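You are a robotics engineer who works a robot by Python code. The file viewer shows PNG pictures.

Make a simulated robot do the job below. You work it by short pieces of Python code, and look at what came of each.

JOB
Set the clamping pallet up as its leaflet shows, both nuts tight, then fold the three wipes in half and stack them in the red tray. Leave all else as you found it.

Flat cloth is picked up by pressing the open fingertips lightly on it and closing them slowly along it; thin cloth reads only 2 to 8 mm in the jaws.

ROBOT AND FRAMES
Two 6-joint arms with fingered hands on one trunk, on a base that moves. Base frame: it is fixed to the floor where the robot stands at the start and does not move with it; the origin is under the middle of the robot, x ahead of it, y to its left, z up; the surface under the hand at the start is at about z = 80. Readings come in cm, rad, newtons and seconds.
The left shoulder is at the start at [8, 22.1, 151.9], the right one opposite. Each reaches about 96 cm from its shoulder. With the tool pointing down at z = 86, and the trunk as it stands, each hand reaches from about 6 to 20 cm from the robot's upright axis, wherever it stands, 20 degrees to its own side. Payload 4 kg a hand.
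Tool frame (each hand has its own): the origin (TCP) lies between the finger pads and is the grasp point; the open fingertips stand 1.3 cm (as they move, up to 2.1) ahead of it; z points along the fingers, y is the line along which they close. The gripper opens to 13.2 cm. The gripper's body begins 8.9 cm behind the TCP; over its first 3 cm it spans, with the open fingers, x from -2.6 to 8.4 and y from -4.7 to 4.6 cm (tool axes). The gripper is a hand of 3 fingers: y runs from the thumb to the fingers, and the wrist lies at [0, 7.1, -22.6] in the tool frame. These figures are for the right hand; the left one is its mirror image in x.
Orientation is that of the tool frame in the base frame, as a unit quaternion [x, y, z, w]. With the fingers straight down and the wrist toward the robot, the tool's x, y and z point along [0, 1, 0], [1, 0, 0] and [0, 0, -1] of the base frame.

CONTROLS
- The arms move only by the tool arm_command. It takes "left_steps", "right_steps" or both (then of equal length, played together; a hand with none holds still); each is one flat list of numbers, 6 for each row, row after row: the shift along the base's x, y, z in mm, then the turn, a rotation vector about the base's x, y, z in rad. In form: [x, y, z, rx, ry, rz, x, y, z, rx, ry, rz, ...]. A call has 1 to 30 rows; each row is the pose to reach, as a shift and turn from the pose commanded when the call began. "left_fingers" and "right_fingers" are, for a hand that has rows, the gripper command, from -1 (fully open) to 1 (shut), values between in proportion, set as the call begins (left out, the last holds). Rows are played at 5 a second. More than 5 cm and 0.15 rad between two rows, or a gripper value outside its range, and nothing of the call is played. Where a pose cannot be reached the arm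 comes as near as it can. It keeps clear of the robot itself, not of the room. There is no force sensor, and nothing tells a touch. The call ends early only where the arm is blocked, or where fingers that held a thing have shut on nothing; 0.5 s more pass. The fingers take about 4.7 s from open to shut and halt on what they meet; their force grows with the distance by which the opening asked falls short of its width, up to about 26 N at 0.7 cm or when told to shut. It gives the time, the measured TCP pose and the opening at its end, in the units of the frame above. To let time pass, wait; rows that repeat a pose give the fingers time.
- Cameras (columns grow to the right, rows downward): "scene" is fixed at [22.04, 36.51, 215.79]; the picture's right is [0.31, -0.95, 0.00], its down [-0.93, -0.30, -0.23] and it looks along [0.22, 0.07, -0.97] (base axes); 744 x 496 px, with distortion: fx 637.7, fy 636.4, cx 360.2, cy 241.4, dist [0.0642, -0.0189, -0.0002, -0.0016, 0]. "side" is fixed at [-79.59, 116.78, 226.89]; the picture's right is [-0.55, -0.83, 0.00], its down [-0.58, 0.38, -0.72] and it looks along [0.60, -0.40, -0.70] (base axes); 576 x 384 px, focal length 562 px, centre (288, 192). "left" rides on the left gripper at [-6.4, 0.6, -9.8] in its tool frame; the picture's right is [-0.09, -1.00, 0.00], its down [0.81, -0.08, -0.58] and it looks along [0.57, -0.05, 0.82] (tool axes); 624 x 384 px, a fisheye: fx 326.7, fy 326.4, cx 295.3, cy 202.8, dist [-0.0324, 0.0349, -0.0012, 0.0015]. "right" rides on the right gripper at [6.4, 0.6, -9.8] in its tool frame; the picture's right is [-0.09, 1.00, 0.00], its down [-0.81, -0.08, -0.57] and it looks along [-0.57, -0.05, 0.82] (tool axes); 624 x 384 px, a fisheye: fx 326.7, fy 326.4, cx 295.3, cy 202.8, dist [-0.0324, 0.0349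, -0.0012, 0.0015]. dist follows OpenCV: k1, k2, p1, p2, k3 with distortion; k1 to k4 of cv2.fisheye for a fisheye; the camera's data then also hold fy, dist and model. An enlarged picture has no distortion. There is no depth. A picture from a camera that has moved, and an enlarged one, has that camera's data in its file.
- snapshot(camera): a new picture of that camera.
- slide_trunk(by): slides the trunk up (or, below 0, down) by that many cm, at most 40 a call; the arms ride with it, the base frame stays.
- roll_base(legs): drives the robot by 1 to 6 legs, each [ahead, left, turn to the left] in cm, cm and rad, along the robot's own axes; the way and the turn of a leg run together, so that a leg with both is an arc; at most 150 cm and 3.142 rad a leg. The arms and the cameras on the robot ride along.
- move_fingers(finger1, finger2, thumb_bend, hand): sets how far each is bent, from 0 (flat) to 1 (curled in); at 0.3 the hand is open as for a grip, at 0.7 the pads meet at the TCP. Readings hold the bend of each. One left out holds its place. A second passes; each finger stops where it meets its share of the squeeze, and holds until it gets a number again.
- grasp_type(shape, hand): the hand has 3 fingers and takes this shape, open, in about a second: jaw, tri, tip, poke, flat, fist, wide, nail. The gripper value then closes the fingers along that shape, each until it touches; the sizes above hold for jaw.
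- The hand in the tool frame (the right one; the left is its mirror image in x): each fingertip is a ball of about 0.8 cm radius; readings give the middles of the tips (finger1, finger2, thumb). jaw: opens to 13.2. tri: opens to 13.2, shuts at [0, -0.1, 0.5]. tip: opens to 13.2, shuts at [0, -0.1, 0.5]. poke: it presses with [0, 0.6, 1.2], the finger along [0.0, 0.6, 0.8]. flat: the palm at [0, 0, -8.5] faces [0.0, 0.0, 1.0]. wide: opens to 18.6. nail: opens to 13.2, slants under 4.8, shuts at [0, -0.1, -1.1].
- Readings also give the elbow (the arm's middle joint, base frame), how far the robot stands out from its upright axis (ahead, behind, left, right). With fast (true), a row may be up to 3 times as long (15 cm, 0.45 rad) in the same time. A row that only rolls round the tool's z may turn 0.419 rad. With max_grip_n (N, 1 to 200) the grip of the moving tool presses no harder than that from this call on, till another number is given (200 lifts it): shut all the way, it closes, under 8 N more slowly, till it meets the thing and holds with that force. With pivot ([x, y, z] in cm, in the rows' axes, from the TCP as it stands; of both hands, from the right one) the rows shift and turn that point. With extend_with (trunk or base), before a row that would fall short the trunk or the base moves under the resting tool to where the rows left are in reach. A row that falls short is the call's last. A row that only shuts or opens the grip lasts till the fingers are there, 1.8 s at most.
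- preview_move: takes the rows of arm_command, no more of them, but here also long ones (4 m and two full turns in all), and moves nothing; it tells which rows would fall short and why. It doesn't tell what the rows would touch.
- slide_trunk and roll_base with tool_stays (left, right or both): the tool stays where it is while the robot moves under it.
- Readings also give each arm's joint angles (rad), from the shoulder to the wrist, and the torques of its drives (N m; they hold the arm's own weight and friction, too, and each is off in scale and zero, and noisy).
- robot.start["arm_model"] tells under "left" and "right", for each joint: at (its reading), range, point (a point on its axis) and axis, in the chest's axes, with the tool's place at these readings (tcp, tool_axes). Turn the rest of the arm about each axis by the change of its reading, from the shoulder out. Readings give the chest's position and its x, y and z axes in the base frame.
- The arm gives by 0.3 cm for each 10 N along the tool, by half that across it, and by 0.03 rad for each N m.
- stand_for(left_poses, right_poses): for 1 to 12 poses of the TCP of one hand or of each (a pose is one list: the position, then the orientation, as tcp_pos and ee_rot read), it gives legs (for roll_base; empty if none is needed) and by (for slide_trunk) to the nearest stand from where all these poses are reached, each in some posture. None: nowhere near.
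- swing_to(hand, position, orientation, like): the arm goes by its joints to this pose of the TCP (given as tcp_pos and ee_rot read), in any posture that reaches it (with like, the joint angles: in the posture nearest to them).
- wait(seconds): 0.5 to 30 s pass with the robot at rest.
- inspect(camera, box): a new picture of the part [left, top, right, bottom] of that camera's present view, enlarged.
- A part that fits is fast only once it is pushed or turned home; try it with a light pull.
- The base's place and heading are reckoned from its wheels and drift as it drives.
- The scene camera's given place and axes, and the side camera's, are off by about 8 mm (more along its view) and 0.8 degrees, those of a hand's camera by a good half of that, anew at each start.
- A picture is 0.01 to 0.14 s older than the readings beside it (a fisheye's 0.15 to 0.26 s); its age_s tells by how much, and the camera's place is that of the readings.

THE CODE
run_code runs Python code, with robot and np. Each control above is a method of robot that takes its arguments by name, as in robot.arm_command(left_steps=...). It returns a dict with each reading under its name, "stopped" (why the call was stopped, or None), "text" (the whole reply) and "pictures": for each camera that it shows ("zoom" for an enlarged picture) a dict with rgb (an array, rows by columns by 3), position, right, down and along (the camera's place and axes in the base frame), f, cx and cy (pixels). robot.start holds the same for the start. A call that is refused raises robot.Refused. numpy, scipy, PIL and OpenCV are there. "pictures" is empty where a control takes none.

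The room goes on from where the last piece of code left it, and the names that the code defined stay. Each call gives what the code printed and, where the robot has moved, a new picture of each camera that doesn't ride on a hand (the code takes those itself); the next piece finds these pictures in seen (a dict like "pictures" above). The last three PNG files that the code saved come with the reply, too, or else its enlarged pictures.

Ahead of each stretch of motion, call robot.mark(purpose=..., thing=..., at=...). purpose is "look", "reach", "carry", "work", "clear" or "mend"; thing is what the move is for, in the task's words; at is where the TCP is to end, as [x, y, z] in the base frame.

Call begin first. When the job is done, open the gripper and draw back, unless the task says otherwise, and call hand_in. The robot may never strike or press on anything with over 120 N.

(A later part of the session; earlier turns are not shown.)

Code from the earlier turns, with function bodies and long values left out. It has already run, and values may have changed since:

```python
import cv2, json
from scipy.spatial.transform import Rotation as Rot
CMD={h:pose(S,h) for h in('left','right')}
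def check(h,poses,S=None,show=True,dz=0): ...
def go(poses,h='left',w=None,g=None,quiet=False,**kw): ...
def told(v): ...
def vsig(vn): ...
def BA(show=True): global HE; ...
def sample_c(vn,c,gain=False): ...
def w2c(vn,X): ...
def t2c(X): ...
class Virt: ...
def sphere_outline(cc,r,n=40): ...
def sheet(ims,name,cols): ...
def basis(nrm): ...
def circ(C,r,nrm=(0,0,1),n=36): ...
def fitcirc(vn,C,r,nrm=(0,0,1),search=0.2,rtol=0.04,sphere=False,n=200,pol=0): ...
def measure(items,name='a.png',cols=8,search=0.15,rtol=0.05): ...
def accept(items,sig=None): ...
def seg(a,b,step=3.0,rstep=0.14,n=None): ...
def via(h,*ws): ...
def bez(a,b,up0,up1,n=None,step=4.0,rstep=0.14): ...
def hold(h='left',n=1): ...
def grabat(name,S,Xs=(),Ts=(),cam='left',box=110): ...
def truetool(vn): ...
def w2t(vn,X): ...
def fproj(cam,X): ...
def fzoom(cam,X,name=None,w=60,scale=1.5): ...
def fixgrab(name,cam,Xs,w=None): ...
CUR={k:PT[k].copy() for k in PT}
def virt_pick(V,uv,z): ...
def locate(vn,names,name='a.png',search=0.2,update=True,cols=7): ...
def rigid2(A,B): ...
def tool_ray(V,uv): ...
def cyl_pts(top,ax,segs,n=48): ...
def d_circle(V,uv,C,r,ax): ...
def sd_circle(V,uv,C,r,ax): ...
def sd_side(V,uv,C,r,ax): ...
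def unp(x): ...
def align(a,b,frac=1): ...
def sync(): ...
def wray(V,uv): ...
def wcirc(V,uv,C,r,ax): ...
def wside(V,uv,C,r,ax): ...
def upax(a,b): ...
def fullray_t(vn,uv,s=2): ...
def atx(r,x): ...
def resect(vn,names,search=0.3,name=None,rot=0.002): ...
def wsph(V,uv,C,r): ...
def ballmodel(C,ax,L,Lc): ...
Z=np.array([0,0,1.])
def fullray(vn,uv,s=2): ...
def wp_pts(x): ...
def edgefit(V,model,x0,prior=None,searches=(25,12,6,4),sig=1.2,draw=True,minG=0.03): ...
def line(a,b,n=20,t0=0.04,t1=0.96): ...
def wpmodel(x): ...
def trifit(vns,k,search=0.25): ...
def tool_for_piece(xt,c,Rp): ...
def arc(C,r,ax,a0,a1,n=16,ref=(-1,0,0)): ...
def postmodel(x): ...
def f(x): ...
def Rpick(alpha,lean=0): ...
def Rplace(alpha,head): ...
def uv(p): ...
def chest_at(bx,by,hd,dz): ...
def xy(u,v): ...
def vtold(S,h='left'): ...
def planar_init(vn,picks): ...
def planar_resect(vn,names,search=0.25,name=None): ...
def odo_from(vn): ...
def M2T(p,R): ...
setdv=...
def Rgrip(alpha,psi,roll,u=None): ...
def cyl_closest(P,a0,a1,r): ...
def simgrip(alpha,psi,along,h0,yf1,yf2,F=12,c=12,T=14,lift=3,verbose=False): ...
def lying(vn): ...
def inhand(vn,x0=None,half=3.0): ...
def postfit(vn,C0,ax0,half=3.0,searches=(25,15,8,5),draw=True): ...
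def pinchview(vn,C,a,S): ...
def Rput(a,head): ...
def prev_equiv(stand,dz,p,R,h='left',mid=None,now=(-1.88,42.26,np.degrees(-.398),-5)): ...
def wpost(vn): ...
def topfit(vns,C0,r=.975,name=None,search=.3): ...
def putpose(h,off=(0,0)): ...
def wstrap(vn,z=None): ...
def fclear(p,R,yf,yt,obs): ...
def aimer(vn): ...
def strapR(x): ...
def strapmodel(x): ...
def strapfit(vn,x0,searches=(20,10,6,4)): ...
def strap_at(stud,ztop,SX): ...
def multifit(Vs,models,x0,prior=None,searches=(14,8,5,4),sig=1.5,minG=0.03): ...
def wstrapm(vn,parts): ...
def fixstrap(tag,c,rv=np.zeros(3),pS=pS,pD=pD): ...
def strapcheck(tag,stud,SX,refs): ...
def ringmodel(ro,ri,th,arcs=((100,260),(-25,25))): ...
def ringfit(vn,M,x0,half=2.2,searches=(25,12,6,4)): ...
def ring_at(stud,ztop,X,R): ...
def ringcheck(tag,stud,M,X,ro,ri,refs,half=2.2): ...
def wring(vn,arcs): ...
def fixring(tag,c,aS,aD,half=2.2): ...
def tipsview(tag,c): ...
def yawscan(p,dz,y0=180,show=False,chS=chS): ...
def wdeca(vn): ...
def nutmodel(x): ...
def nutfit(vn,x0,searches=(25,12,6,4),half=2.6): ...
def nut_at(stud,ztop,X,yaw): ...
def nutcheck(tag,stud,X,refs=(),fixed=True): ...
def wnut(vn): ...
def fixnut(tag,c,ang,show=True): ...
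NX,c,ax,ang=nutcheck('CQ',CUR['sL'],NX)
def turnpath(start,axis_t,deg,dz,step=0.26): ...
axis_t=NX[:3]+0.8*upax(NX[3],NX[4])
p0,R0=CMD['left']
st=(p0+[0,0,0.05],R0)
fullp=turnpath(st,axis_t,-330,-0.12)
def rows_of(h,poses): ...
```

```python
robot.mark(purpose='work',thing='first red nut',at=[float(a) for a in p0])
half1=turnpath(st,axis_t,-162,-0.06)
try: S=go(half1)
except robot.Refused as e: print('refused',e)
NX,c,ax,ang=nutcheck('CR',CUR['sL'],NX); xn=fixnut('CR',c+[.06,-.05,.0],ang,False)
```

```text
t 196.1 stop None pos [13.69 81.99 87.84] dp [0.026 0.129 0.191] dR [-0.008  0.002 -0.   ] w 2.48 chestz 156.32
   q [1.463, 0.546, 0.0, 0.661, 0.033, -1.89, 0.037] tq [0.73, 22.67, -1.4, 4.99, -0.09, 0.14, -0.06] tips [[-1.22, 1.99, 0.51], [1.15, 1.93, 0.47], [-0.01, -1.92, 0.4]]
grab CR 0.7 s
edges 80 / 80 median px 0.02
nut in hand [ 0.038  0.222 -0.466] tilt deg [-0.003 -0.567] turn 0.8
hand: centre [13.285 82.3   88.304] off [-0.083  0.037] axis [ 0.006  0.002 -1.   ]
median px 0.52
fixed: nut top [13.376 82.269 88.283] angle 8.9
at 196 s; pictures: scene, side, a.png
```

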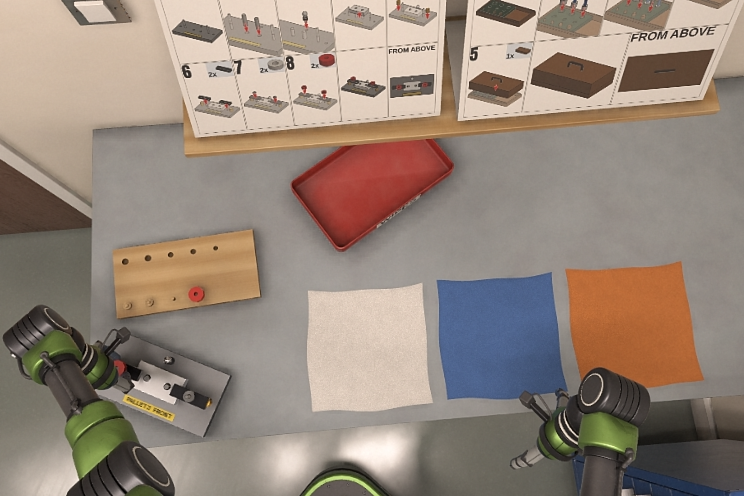

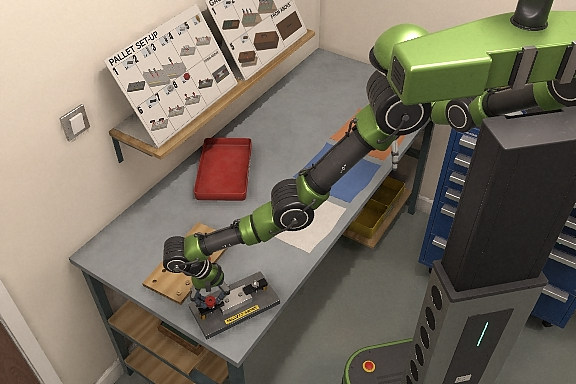

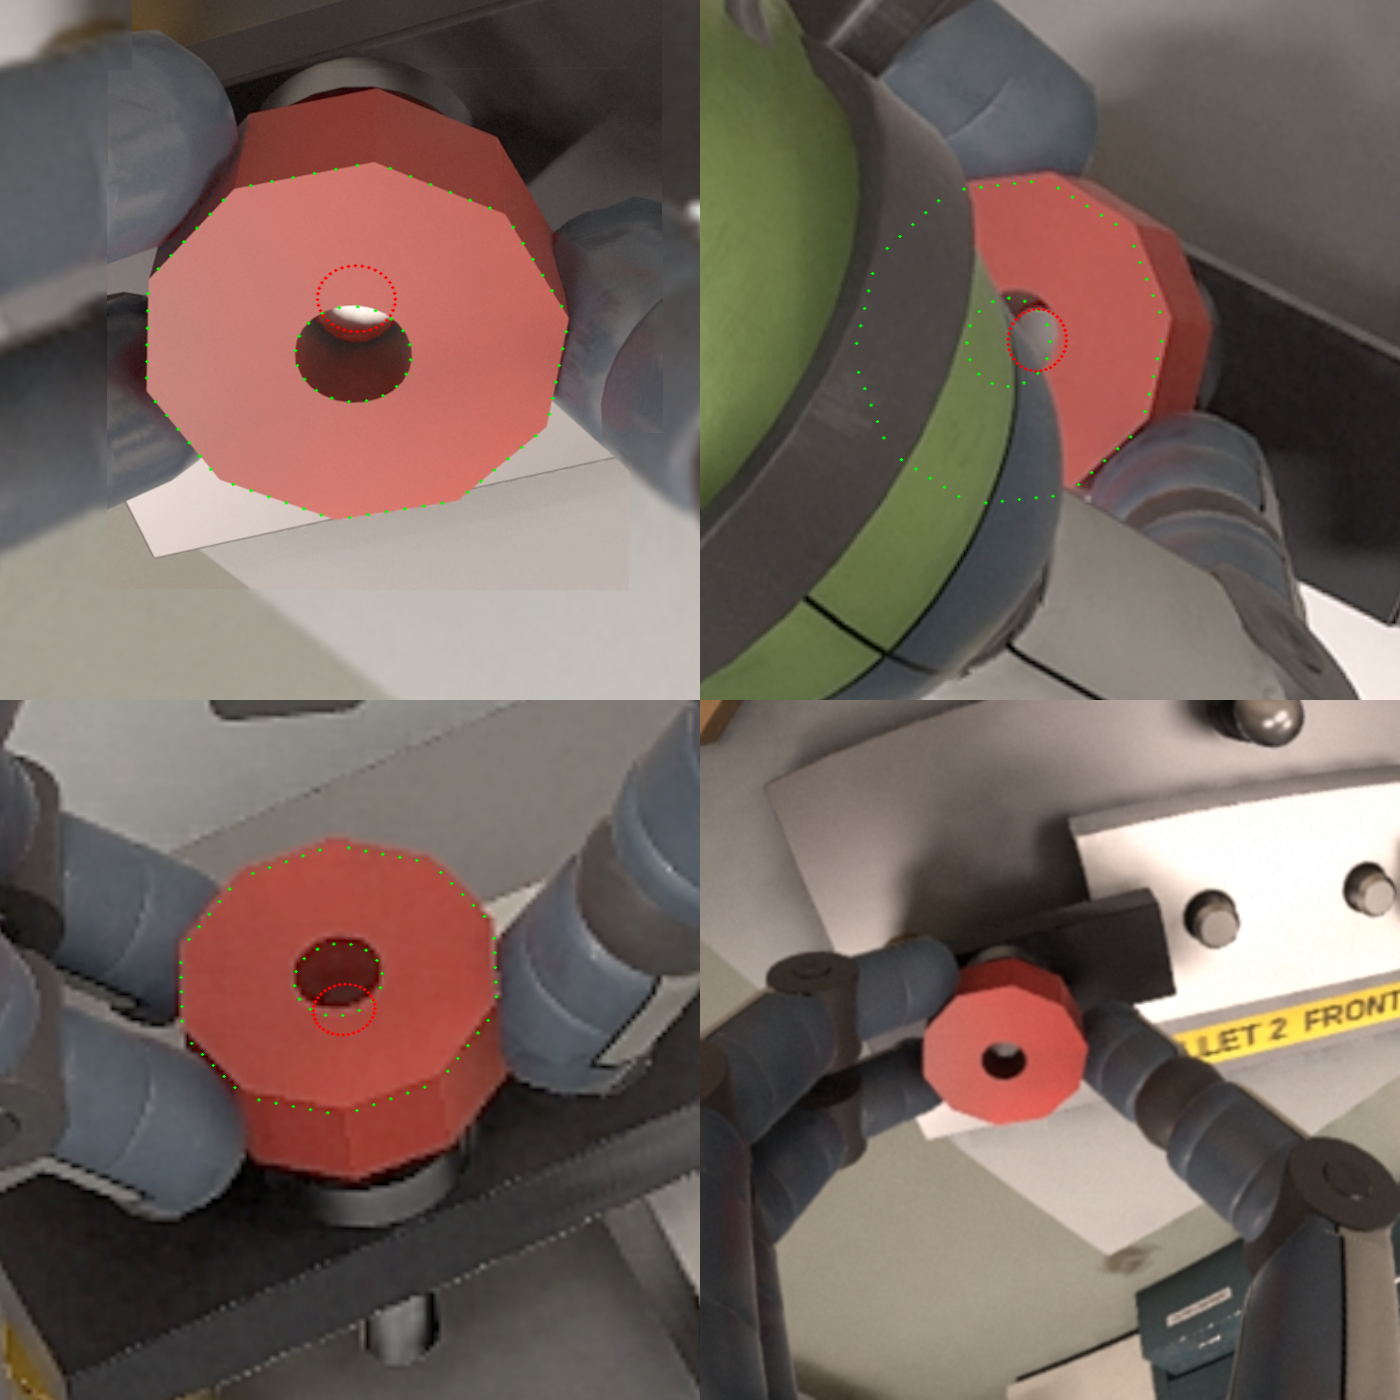

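```python
axis_t=NX[:3]+0.8*upax(NX[3],NX[4])
S=go(turnpath(CMD['left'],axis_t,-172,-0.04))
NX,c,ax,ang=nutcheck('CS',CUR['sL'],NX); xn=fixnut('CS',c+[.08,-.04,.0],ang,False)
```

```text
t 199.1 stop None pos [13.85 82.47 87.8 ] dp [0.084 0.173 0.191] dR [ 0.004 -0.004 -0.001] w 2.48 chestz 156.32
   q [1.424, 0.094, 0.0, 1.328, -0.201, -0.761, -2.826] tq [0.55, 12.36, -1.28, 5.74, 0.17, 0.03, 0.06] tips [[-1.22, 1.99, 0.51], [1.15, 1.93, 0.47], [-0.01, -1.92, 0.4]]
grab CS 0.6 s
edges 80 / 80 median px 0.07
nut in hand [ 0.03   0.225 -0.439] tilt deg [ 0.105 -0.809] turn 0.7
hand: centre [13.316 82.318 88.218] off [-0.052  0.055] axis [-0.003 -0.001 -1.   ]
median px 0.92
fixed: nut top [13.375 82.274 88.225] angle 18.4
at 199 s; pictures: scene, side, a.png
```

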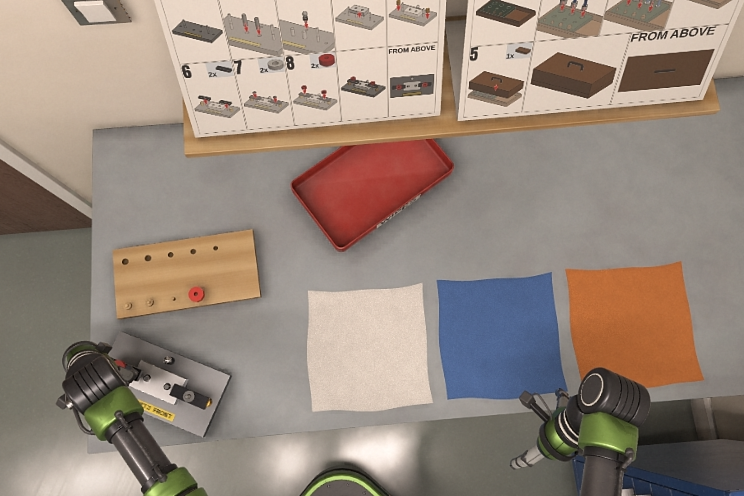

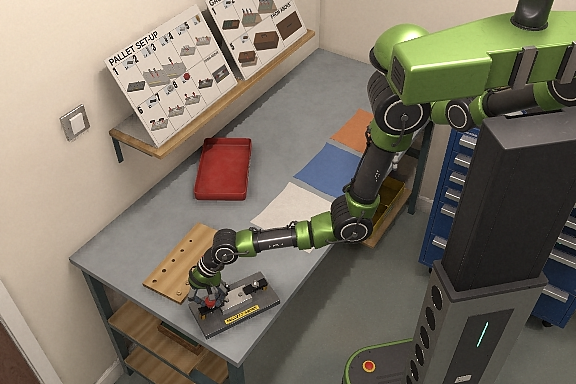

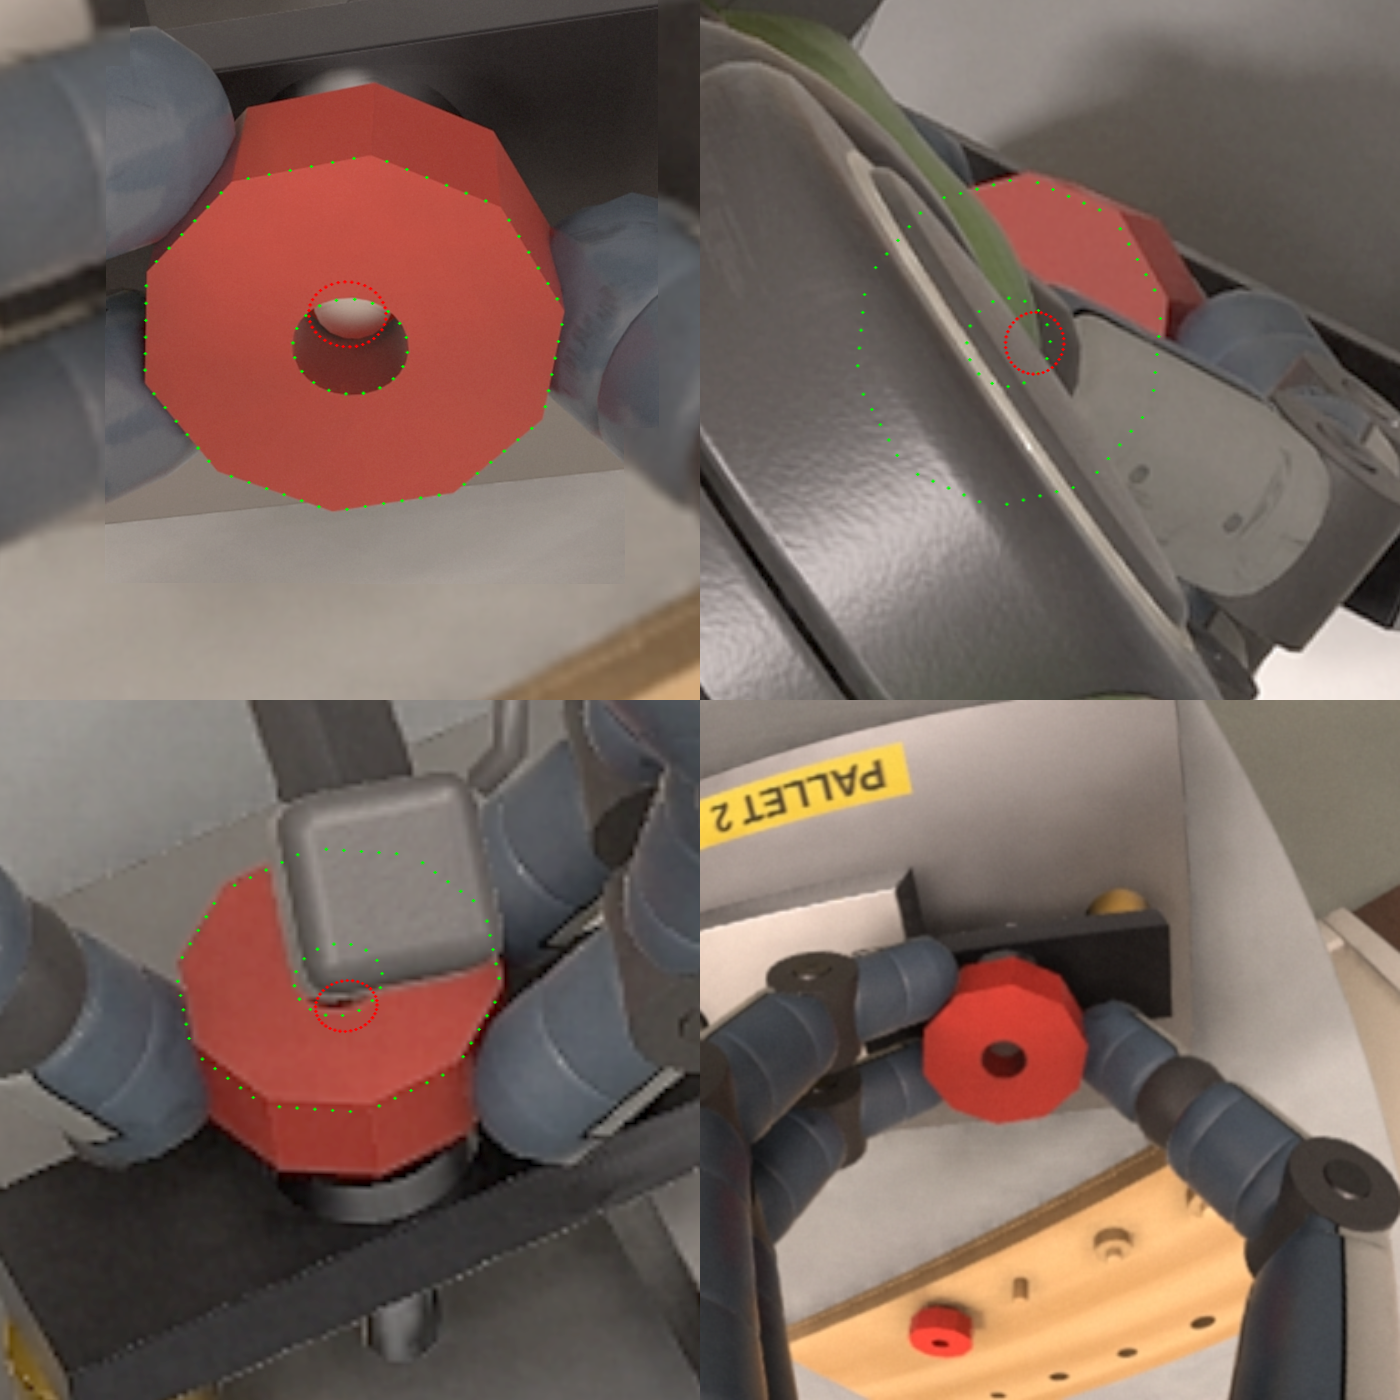

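```python
def stroke_back(deg,dz,w=3.9,name='first red nut'):
    axis_t=NX[:3]+0.8*upax(NX[3],NX[4]); p0,R0=CMD['left']
    robot.mark(purpose='reach',thing=name,at=[float(a) for a in p0])
    st=(p0+[0,0,dz*.5],R0)
    return go([(p0+[0,0,dz*.3],R0),st]+turnpath(st,axis_t,deg,dz*.5,step=0.39),w=w)
def regrip(F): return go(hold(n=1),g=1.0,max_grip_n=F)
def stroke(deg,name='first red nut',step=0.29):
    axis_t=NX[:3]+0.8*upax(NX[3],NX[4]); robot.mark(purpose='work',thing=name,at=[float(a) for a in CMD['left'][0]])
    return go(turnpath(CMD['left'],axis_t,-deg,-0.125*deg/360,step=step))
S=stroke_back(324,0.2); S=regrip(10)
NX,c,ax,ang=nutcheck('CT',CUR['sL'],NX); xn=fixnut('CT',c+[.08,-.04,.0],ang,False)
assert abs(NX[5])<.12 and np.linalg.norm(NX[:2]-[0.03,.22])<.2
S=stroke(324)
NX,c,ax,ang=nutcheck('CU',CUR['sL'],NX); xn=fixnut('CU',c+[.08,-.04,.0],ang,False)
```

```text
t 204.1 stop None pos [13.98 82.34 87.85] dp [0.093 0.109 0.041] dR [-0.001 -0.005 -0.001] w 3.89 chestz 156.32
   q [1.522, 0.108, 0.0, 1.314, 0.422, -0.85, 2.445] tq [0.59, 17.16, -1.38, 7.79, 0.12, 0.29, -0.02] tips [[-1.12, 2.75, 0.48], [1.21, 2.66, 0.44], [-0.03, -2.89, 0.41]]
t 205.6 stop None pos [13.99 82.35 87.79] dp [ 0.103  0.119 -0.019] dR [ 0.001 -0.002 -0.001] w 2.48 chestz 156.31
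   q [1.52, 0.108, 0.0, 1.312, 0.417, -0.848, 2.447] tq [1.02, 16.97, -1.34, 7.95, 0.11, 0.26, -0.03] tips [[-1.23, 2.09, 0.44], [1.18, 1.93, 0.55], [0.0, -1.97, 0.38]]
grab CT 0.6 s
edges 80 / 80 median px 0.07
nut in hand [-0.01   0.219 -0.441] tilt deg [ 0.072 -0.99 ] turn 0.9
hand: centre [13.303 82.324 88.214] off [-0.065  0.061] axis [-0.005  0.001 -1.   ]
median px 0.52
fixed: nut top [13.368 82.267 88.228] angle 17.4
t 210.3 stop None pos [13.87 82.43 87.7 ] dp [0.085 0.116 0.003] dR [ 0.005  0.002 -0.001] w 2.44 chestz 156.31
   q [1.422, 0.094, 0.0, 1.328, -0.202, -0.763, -2.826] tq [0.43, 18.53, -1.27, 9.15, -0.18, 0.44, 0.04] tips [[-1.24, 2.0, 0.54], [1.18, 1.93, 0.55], [0.0, -1.97, 0.38]]
grab CU 0.6 s
edges 80 / 80 median px 0.06
nut in hand [ 0.003  0.181 -0.414] tilt deg [ 0.11 -0.88] turn 1.1
hand: centre [13.321 82.319 88.104] off [-0.047  0.056] axis [-0.008 -0.002 -1.   ]
median px 0.73
fixed: nut top [13.368 82.259 88.112] angle 17.5
at 210 s; pictures: scene, side, a.png
```

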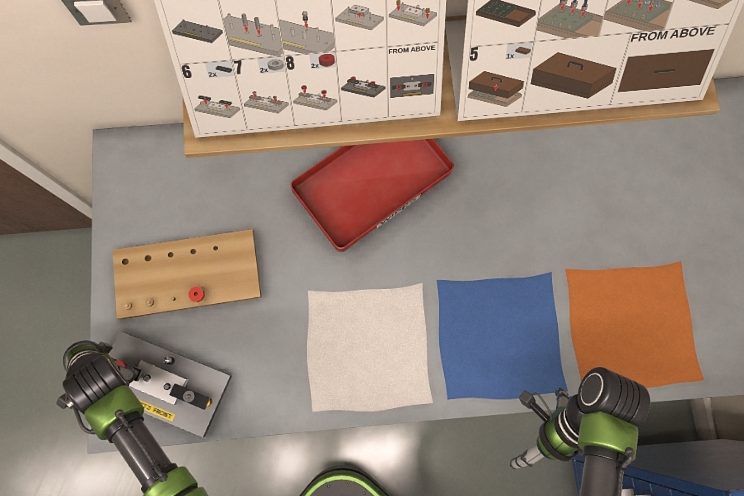

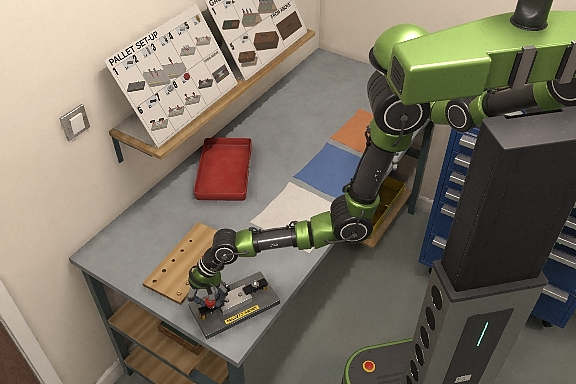

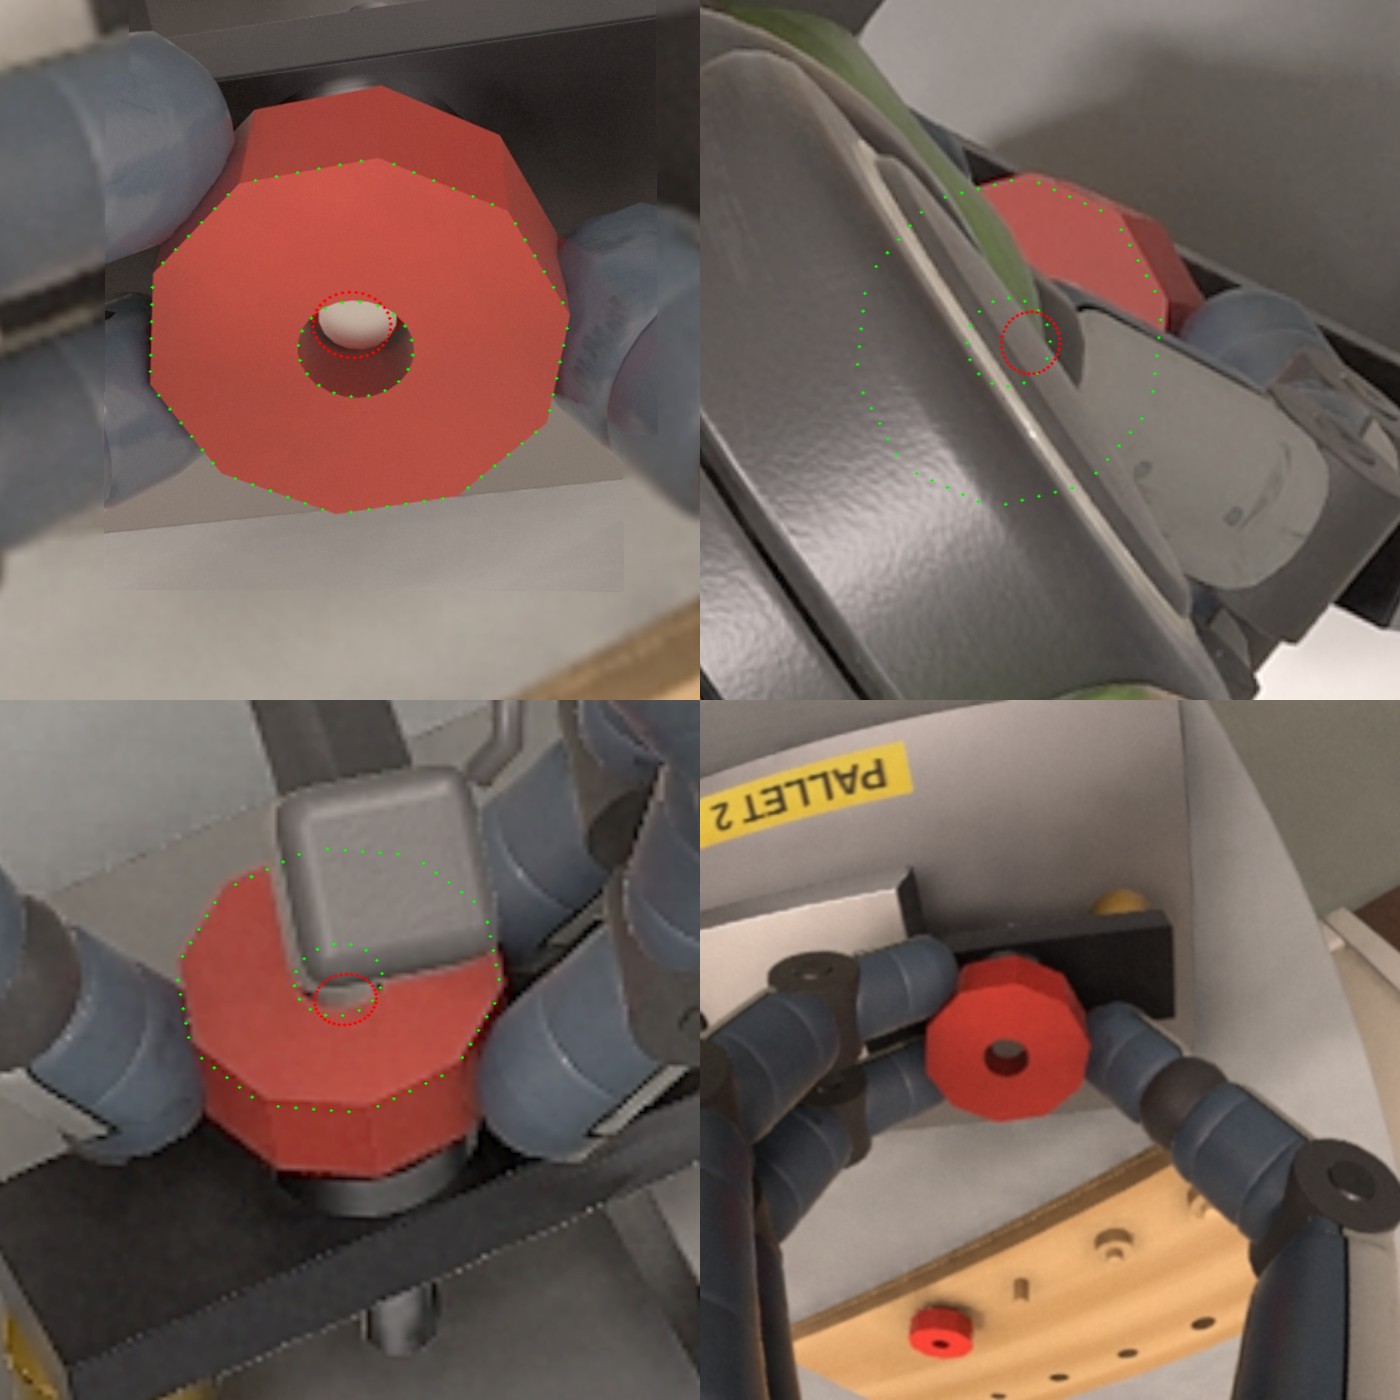

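```python
S=stroke_back(324,0.02); S=regrip(10)
NX,c,ax,ang=nutcheck('CV',CUR['sL'],NX,fixed=False)
assert abs(NX[5])<.12 and np.linalg.norm(NX[:2]-[0.03,.22])<.2
S=stroke(324)
NX,c,ax,ang=nutcheck('CW',CUR['sL'],NX); xn=fixnut('CW',c+[.06,-.05,.0],ang,False)
```

```text
t 215.4 stop None pos [14.03 82.36 87.77] dp [0.156 0.109 0.053] dR [ 0.004 -0.008  0.003] w 3.83 chestz 156.32
   q [1.52, 0.106, 0.0, 1.314, 0.421, -0.84, 2.447] tq [1.68, 16.19, -1.22, 8.15, 0.16, 0.2, -0.04] tips [[-1.24, 2.71, 0.67], [1.21, 2.75, 0.6], [0.02, -2.82, 0.43]]
t 216.9 stop None pos [13.95 82.33 87.75] dp [0.076 0.079 0.033] dR [ 0.001 -0.006 -0.   ] w 2.71 chestz 156.31
   q [1.522, 0.106, 0.0, 1.312, 0.422, -0.845, 2.445] tq [0.81, 17.46, -1.33, 8.81, 0.18, 0.4, -0.05] tips [[-1.24, 2.12, 0.46], [1.11, 1.97, 0.49], [-0.06, -2.07, 0.28]]
grab CV 0.6 s
edges 80 / 80 median px 0.05
nut in hand [ 0.     0.171 -0.386] tilt deg [ 0.075 -0.834] turn 1.3
hand: centre [13.317 82.315 88.117] off [-0.051  0.052] axis [-0.003  0.001 -1.   ]
t 221.6 stop None pos [13.86 82.37 87.6 ] dp [ 0.069  0.057 -0.004] dR [ 0.003  0.    -0.001] w 2.67 chestz 156.32
   q [1.422, 0.096, 0.0, 1.323, -0.202, -0.761, -2.826] tq [1.62, 16.37, -1.3, 8.44, -0.16, 0.43, -0.04] tips [[-1.19, 1.99, 0.49], [1.11, 1.97, 0.49], [-0.06, -2.07, 0.28]]
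grab CW 0.6 s
edges 80 / 80 median px 0.05
nut in hand [-0.013  0.133 -0.404] tilt deg [ 0.362 -1.157] turn -1.6
hand: centre [13.317 82.326 87.989] off [-0.051  0.063] axis [-0.001  0.001 -1.   ]
median px 0.83
fixed: nut top [13.366 82.266 87.991] angle 19.5
at 222 s; pictures: scene, side, a.png
```

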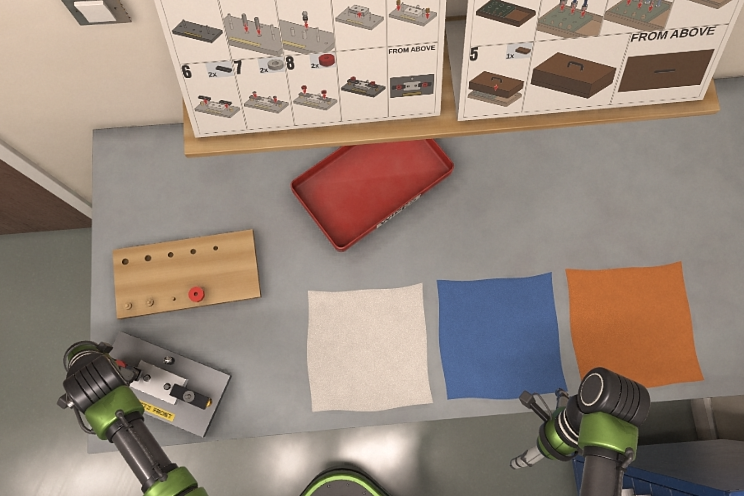

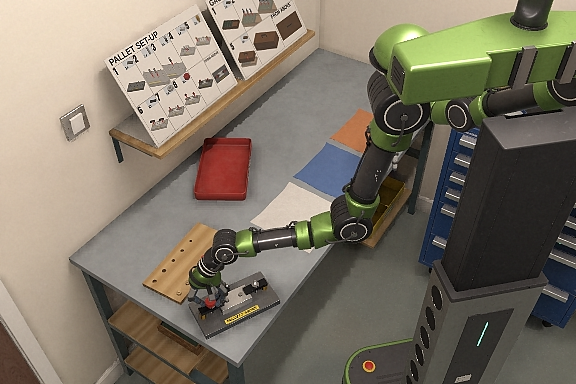

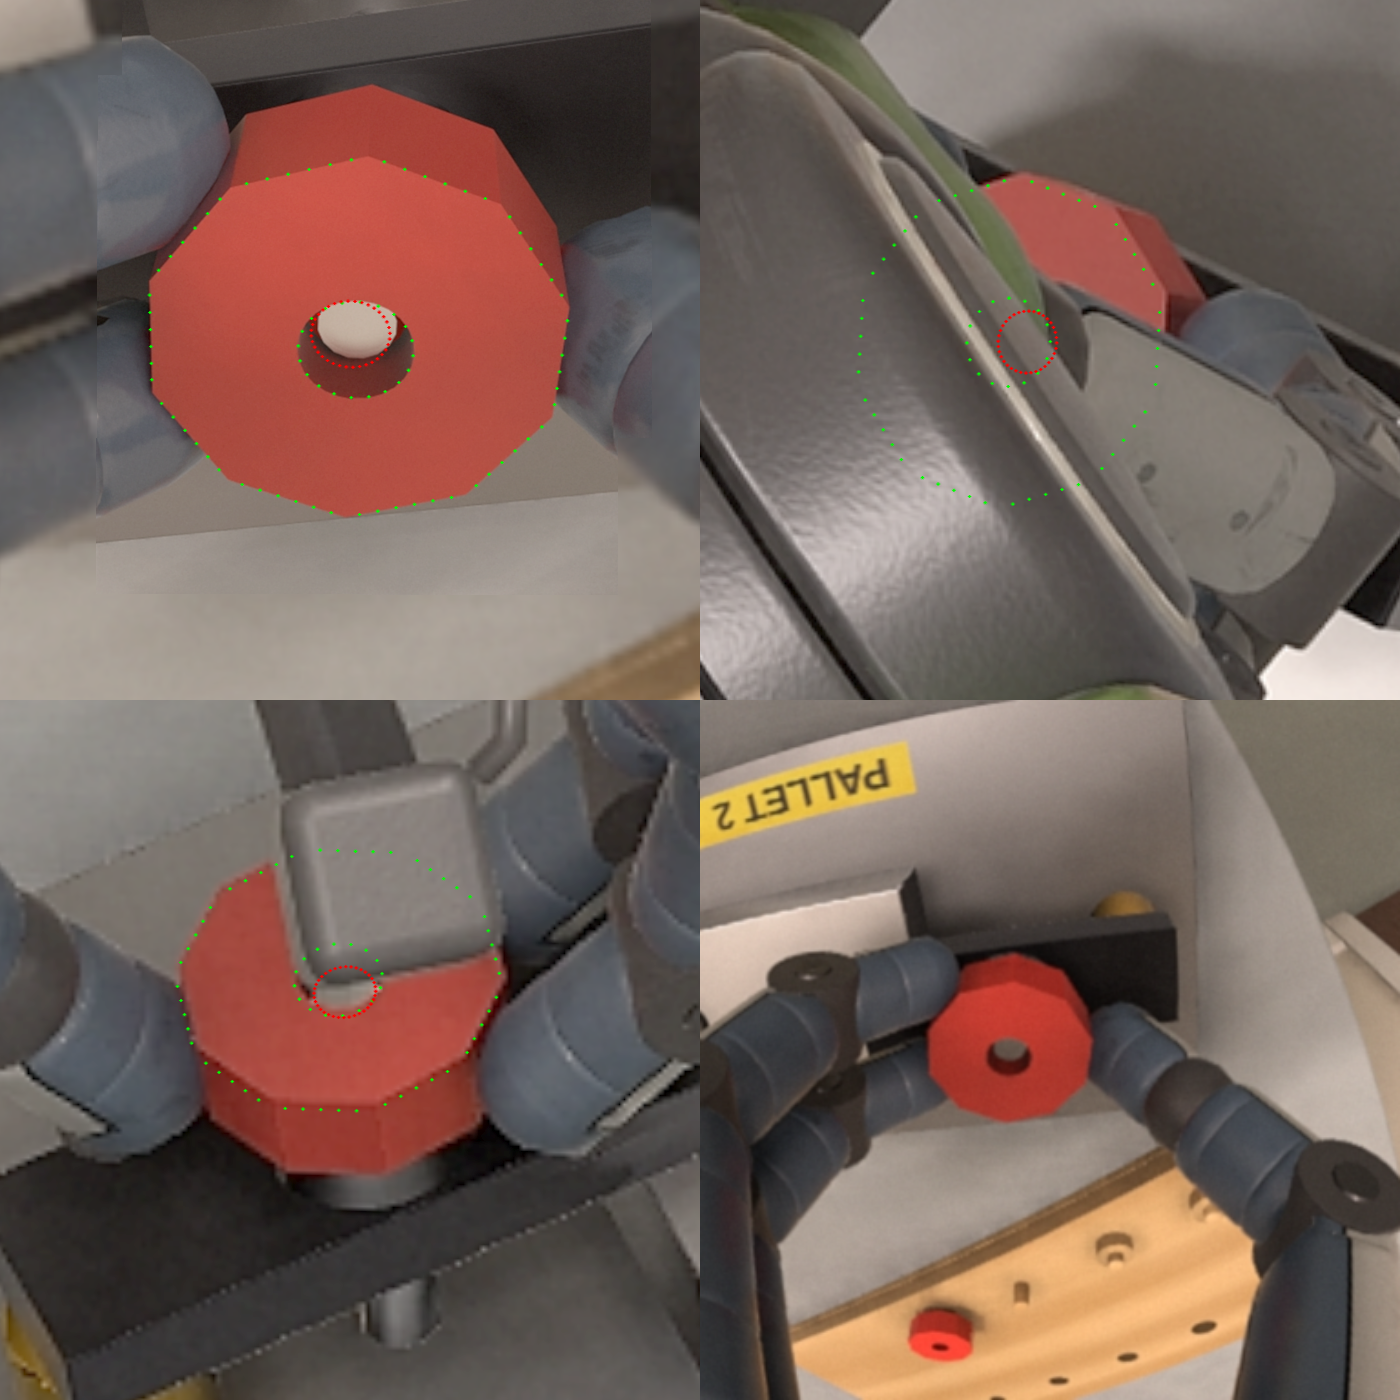

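```python
def pivot_of(cmd,X): return cmd[0]+cmd[1]@(X[:3]+0.8*upax(X[3],X[4]))
# stud axis in the commanded frame, from the early light-load poses
PIVL=pivot_of(st,np.array([0.041,0.243,-0.401,*np.radians([-0.065,-1.006])])); print(PIVL,pivot_of(CMD['left'],NX))
AXT=np.array([0.0,0.19,0.4])
def turnabs(piv,deg,dz,step):
    p0,R0=CMD['left']; a=np.radians(abs(deg)); n=int(np.ceil(a/step))+1; w=np.ones(n); w[0]=w[-1]=.5; s=np.cumsum(w)/w.sum(); out=[]
    e0=(p0+R0@AXT-piv)[:2]
    for i,f in enumerate(s):
        R=Rot.from_rotvec([0,0,np.radians(deg)*f]).as_matrix()@R0; p=np.r_[piv[:2]+e0*max(0,1-(i+1)/4),0]-R@AXT; p[2]=p0[2]+dz*f; out.append((p,R))
    return out
def stroke_back(piv,deg,dz,name,w=3.9):
    p0,R0=CMD['left']; robot.mark(purpose='reach',thing=name,at=[float(a) for a in p0])
    return go([(p0,R0),(p0,R0)]+turnabs(piv,deg,dz,0.39),w=w)
def stroke(piv,deg,name,step=0.29):
    robot.mark(purpose='work',thing=name,at=[float(a) for a in CMD['left'][0]])
    return go(turnabs(piv,-deg,-0.125*deg/360,step))
def quicknut(tag):
    global NX
    grabat(tag,S,Ts=[(0,.1,-.2),(-1.2,0,0),(1,0,0)]); setdv(tag); best=None
    for d in (0,-9,9,18):
        V=Virt(tag,t2c(NX[:3])[0],2.6); V.gamma(.7); x0=NX.copy(); x0[5]+=np.radians(d)
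        import io,contextlib
        with contextlib.redirect_stdout(io.StringIO()) as b: x=edgefit(V,nutmodel,x0,prior=lambda y:[y[3]/.06,y[4]/.06])
        sc=float(b.getvalue().split()[-1])
        if best is None or sc<best[0]: best=(sc,x,V)
        if sc<.12: break
    sc,NX,V=best; NX[5]=(NX[5]+np.pi/10)%(np.pi/5)-np.pi/10; p,R=truetool(tag); e=R@np.array([np.cos(NX[5]),np.sin(NX[5]),0]); ang=np.degrees(np.arctan2(e[1],e[0]))%36
    print('  nut in hand',NX[:3],'turn %.1f'%np.degrees(NX[5]),'fit %.2f'%sc,'top z %.3f'%(p+R@NX[:3])[2],'world angle %.1f'%ang,'yaw %.1f'%np.degrees(np.arctan2(R[1,1],R[0,1]))); return V
NM='first red nut'
S=stroke_back(PIVL,326,0.0,NM); S=regrip(12); quicknut('CX')
S=stroke(PIVL,108,NM); V=quicknut('CY'); sheet([V.im],'a.png',1); fzoom('side',CUR['sL']-[0,0,1.5],'b.png',w=50)
```

```text
[13.735 82.092 87.315] [13.742 82.197 87.211]
t 227.4 stop None pos [13.91 82.31 87.56] dp [ 0.016  0.099 -0.044] dR [-0.002 -0.002 -0.002] w 3.99 chestz 156.32
   q [1.517, 0.108, 0.0, 1.307, 0.394, -0.829, 2.491] tq [0.44, 17.11, -1.35, 7.48, 0.06, 0.19, 0.01] tips [[-1.14, 2.72, 0.51], [1.14, 2.72, 0.51], [0.07, -2.74, 0.35]]
t 229.3 stop None pos [13.9  82.31 87.55] dp [ 0.006  0.099 -0.054] dR [-0.003  0.    -0.004] w 2.67 chestz 156.31
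   q [1.517, 0.108, 0.0, 1.307, 0.393, -0.831, 2.491] tq [0.69, 17.64, -1.38, 8.9, 0.12, 0.29, 0.06] tips [[-1.2, 1.98, 0.49], [1.26, 1.97, 0.43], [0.03, -2.08, 0.23]]
grab CX 0.6 s
  nut in hand [ 0.002  0.111 -0.464] turn 0.3 fit 0.04 top z 88.010 world angle 19.5 yaw -142.2
t 231.4 stop None pos [13.86 82.05 87.56] dp [ 0.06   0.146 -0.007] dR [-0.006  0.001 -0.005] w 2.57 chestz 156.31
   q [1.55, 0.454, 0.0, 0.813, 0.457, -1.778, 0.726] tq [-1.66, 25.36, -1.36, 6.87, 0.73, -0.63, -0.19] tips [[-1.2, 1.98, 0.49], [1.26, 1.97, 0.43], [-0.02, -1.93, 0.31]]
grab CY 0.7 s
  nut in hand [ 0.028  0.169 -0.425] turn -2.9 fit 0.05 top z 87.983 world angle 22.6 yaw 109.7
at 231 s; pictures: scene, side, a.png, b.png
```

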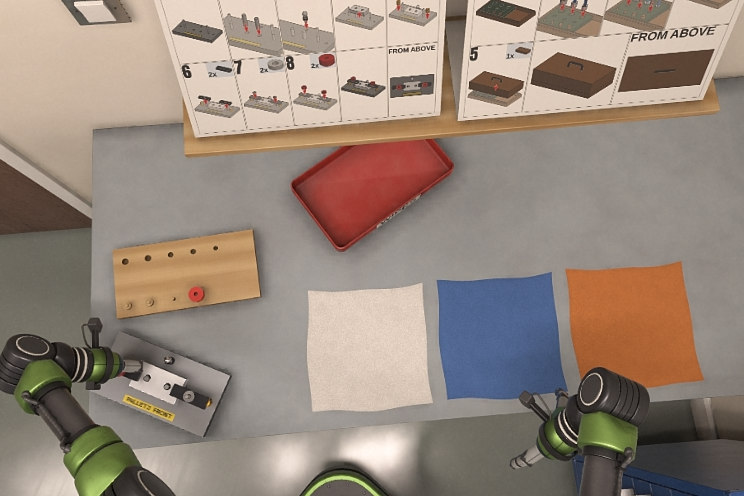

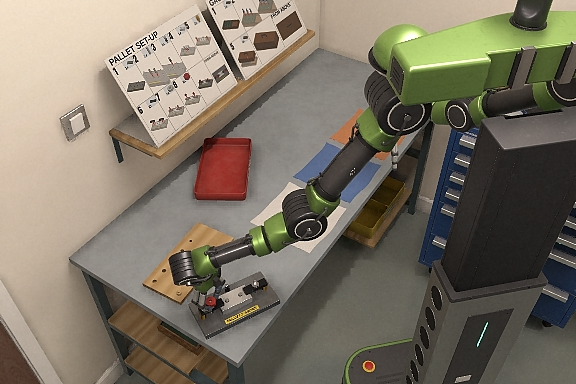

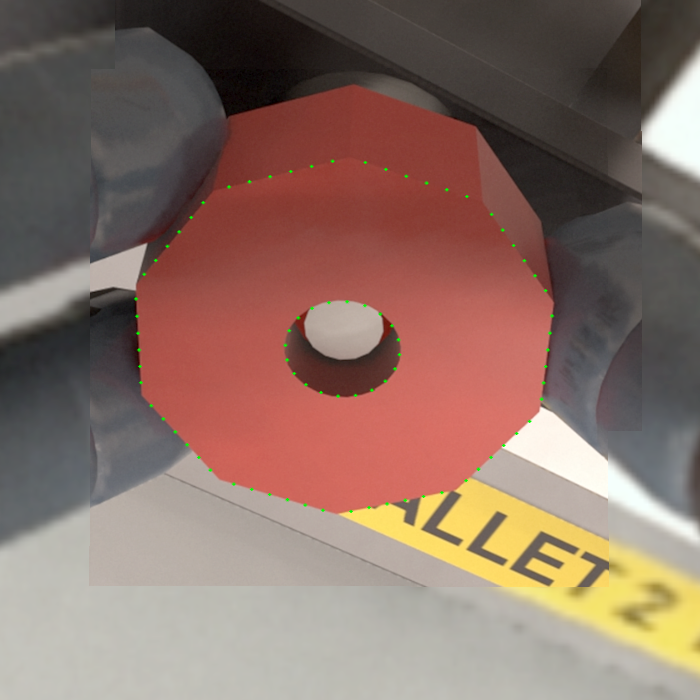

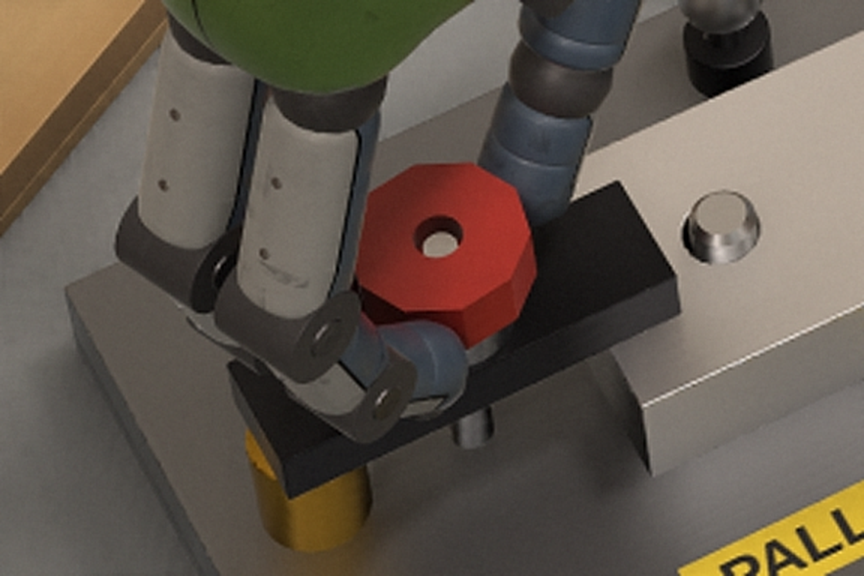

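```python
import io,contextlib
def studdepth(tag,X0,show=None):
    with contextlib.redirect_stdout(io.StringIO()):
        best=None
        for d in (0,-9,9,18):
            V=Virt(tag,t2c(X0[:3])[0],2.6); x0=X0.copy(); x0[5]+=np.radians(d)
            b=io.StringIO()
            with contextlib.redirect_stdout(b): x=edgefit(V,nutmodel,x0,prior=lambda y:[y[3]/.06,y[4]/.06])
            sc=float(b.getvalue().split()[-1])
            if best is None or sc<best[0]: best=(sc,x)
            if sc<.12: break
        X=best[1]; p,R=truetool(tag); ax=R.T@(-Z); ax=(ax+upax(X[3],X[4]))/2; ax/=np.linalg.norm(ax); e0=np.array([1.,0,0])-ax*ax[0]; e0/=np.linalg.norm(e0); e1=np.cross(ax,e0)
        def ring(c,r,a0,a1,n): a=np.radians(np.linspace(a0,a1,n)); return t2c(c+r*(np.outer(np.cos(a),e0)+np.outer(np.sin(a),e1)))
        V=Virt(tag,t2c(X[:3])[0],0.7); V.gamma(.7)
        y=edgefit(V,lambda y:[ring(X[:3]+y[0]*e0+y[1]*e1,y[2],0,355,72)],[0,0,.427],searches=(10,6),sig=3,minG=.005); C=X[:3]+y[0]*e0+y[1]*e1
        d0=(p+R@X[:3])[2]-87.67
        z=edgefit(V,lambda y:[ring(C+y[0]*ax+y[1]*e1,.298,-55,55,40)],[d0,0],searches=(25,12,6),sig=3,minG=.005)
    if show is not None: show.append(cv2.resize(V.im,(350,350)))
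    return z[0],z[1],y[2],np.degrees(X[5])
ims=[]
for tag in ('CQ','CR','CS','CT','CU','CV','CW','CX','CY'): print(tag,np.round(studdepth(tag,np.array([0.01,.18,-.42,0,-.015,0]),ims),4))
sheet(ims,'a.png',3)
```

```text
CQ [0.681 0.001 0.431 1.595]
CR [0.624 0.001 0.431 0.805]
CS [0.567 0.001 0.432 0.683]
CT [ 0.569 -0.002  0.432  0.859]
CU [0.459 0.001 0.432 1.094]
CV [ 0.455 -0.002  0.432  1.251]
CW [ 0.343  0.001  0.432 -1.647]
CX [ 0.343 -0.001  0.432  0.303]
CY [ 0.303  0.001  0.432 -2.966]
at 231 s; pictures: a.png
```

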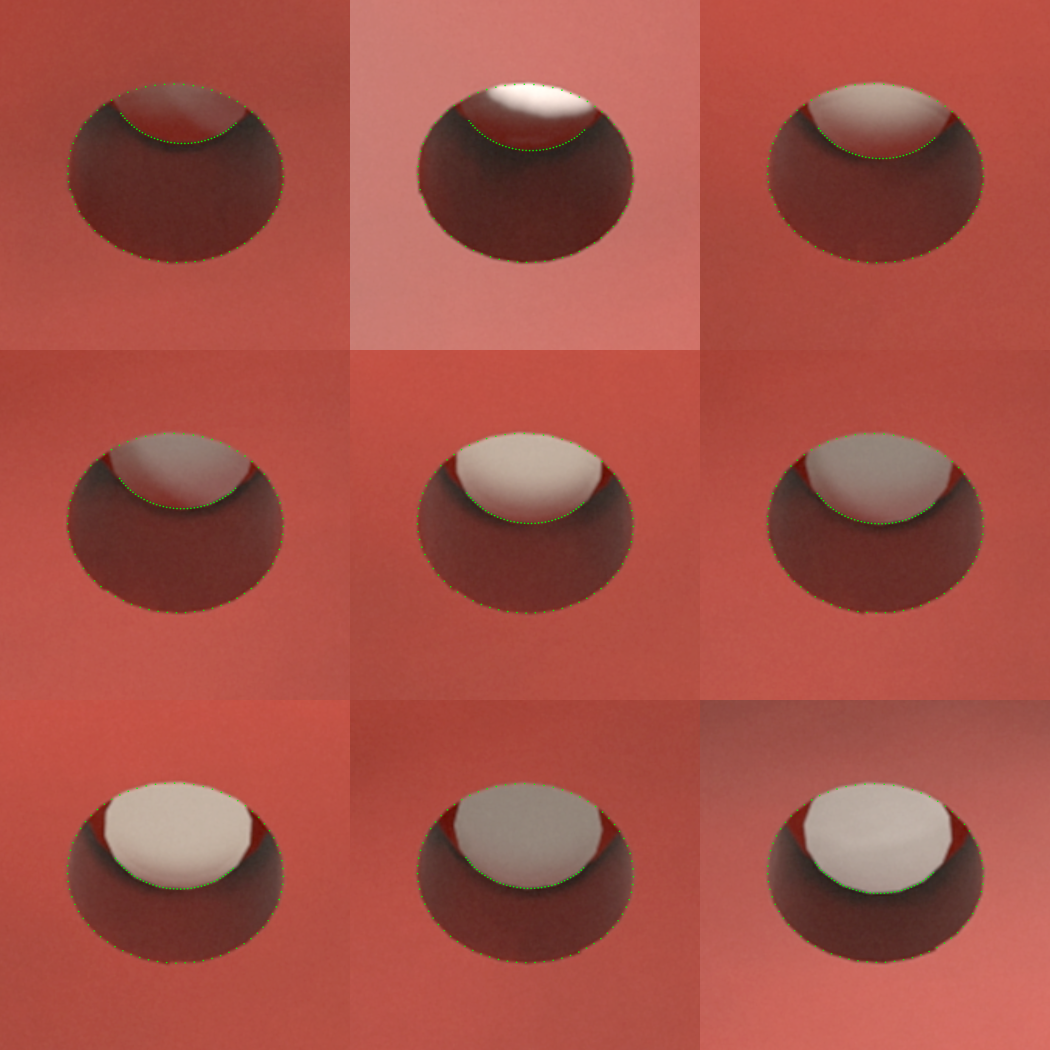

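```python
S=stroke(PIVL,216,NM); V=quicknut('CZ'); print('depth',studdepth('CZ',NX)); sheet([V.im],'a.png',1); fzoom('scene',CUR['sL']-[0,0,1.5],'b.png',w=90)
```

```text
t 234.8 stop None pos [13.85 82.37 87.49] dp [ 0.056  0.088 -0.002] dR [ 0.007  0.    -0.001] w 2.54 chestz 156.31
   q [1.417, 0.094, 0.0, 1.319, -0.241, -0.761, -2.766] tq [1.02, 18.7, -1.22, 9.54, -0.12, 0.69, 0.07] tips [[-1.2, 1.98, 0.49], [1.23, 1.93, 0.52], [0.06, -2.12, 0.33]]
grab CZ 0.6 s
  nut in hand [ 0.011  0.128 -0.403] turn -3.8 fit 0.04 top z 87.883 world angle 23.7 yaw -106.1
depth (np.float64(0.23114166780312276), np.float64(0.00043272374084494196), np.float64(0.43156380829622104), np.float64(-3.6289991728132205))
at 235 s; pictures: scene, side, a.png, b.png
```

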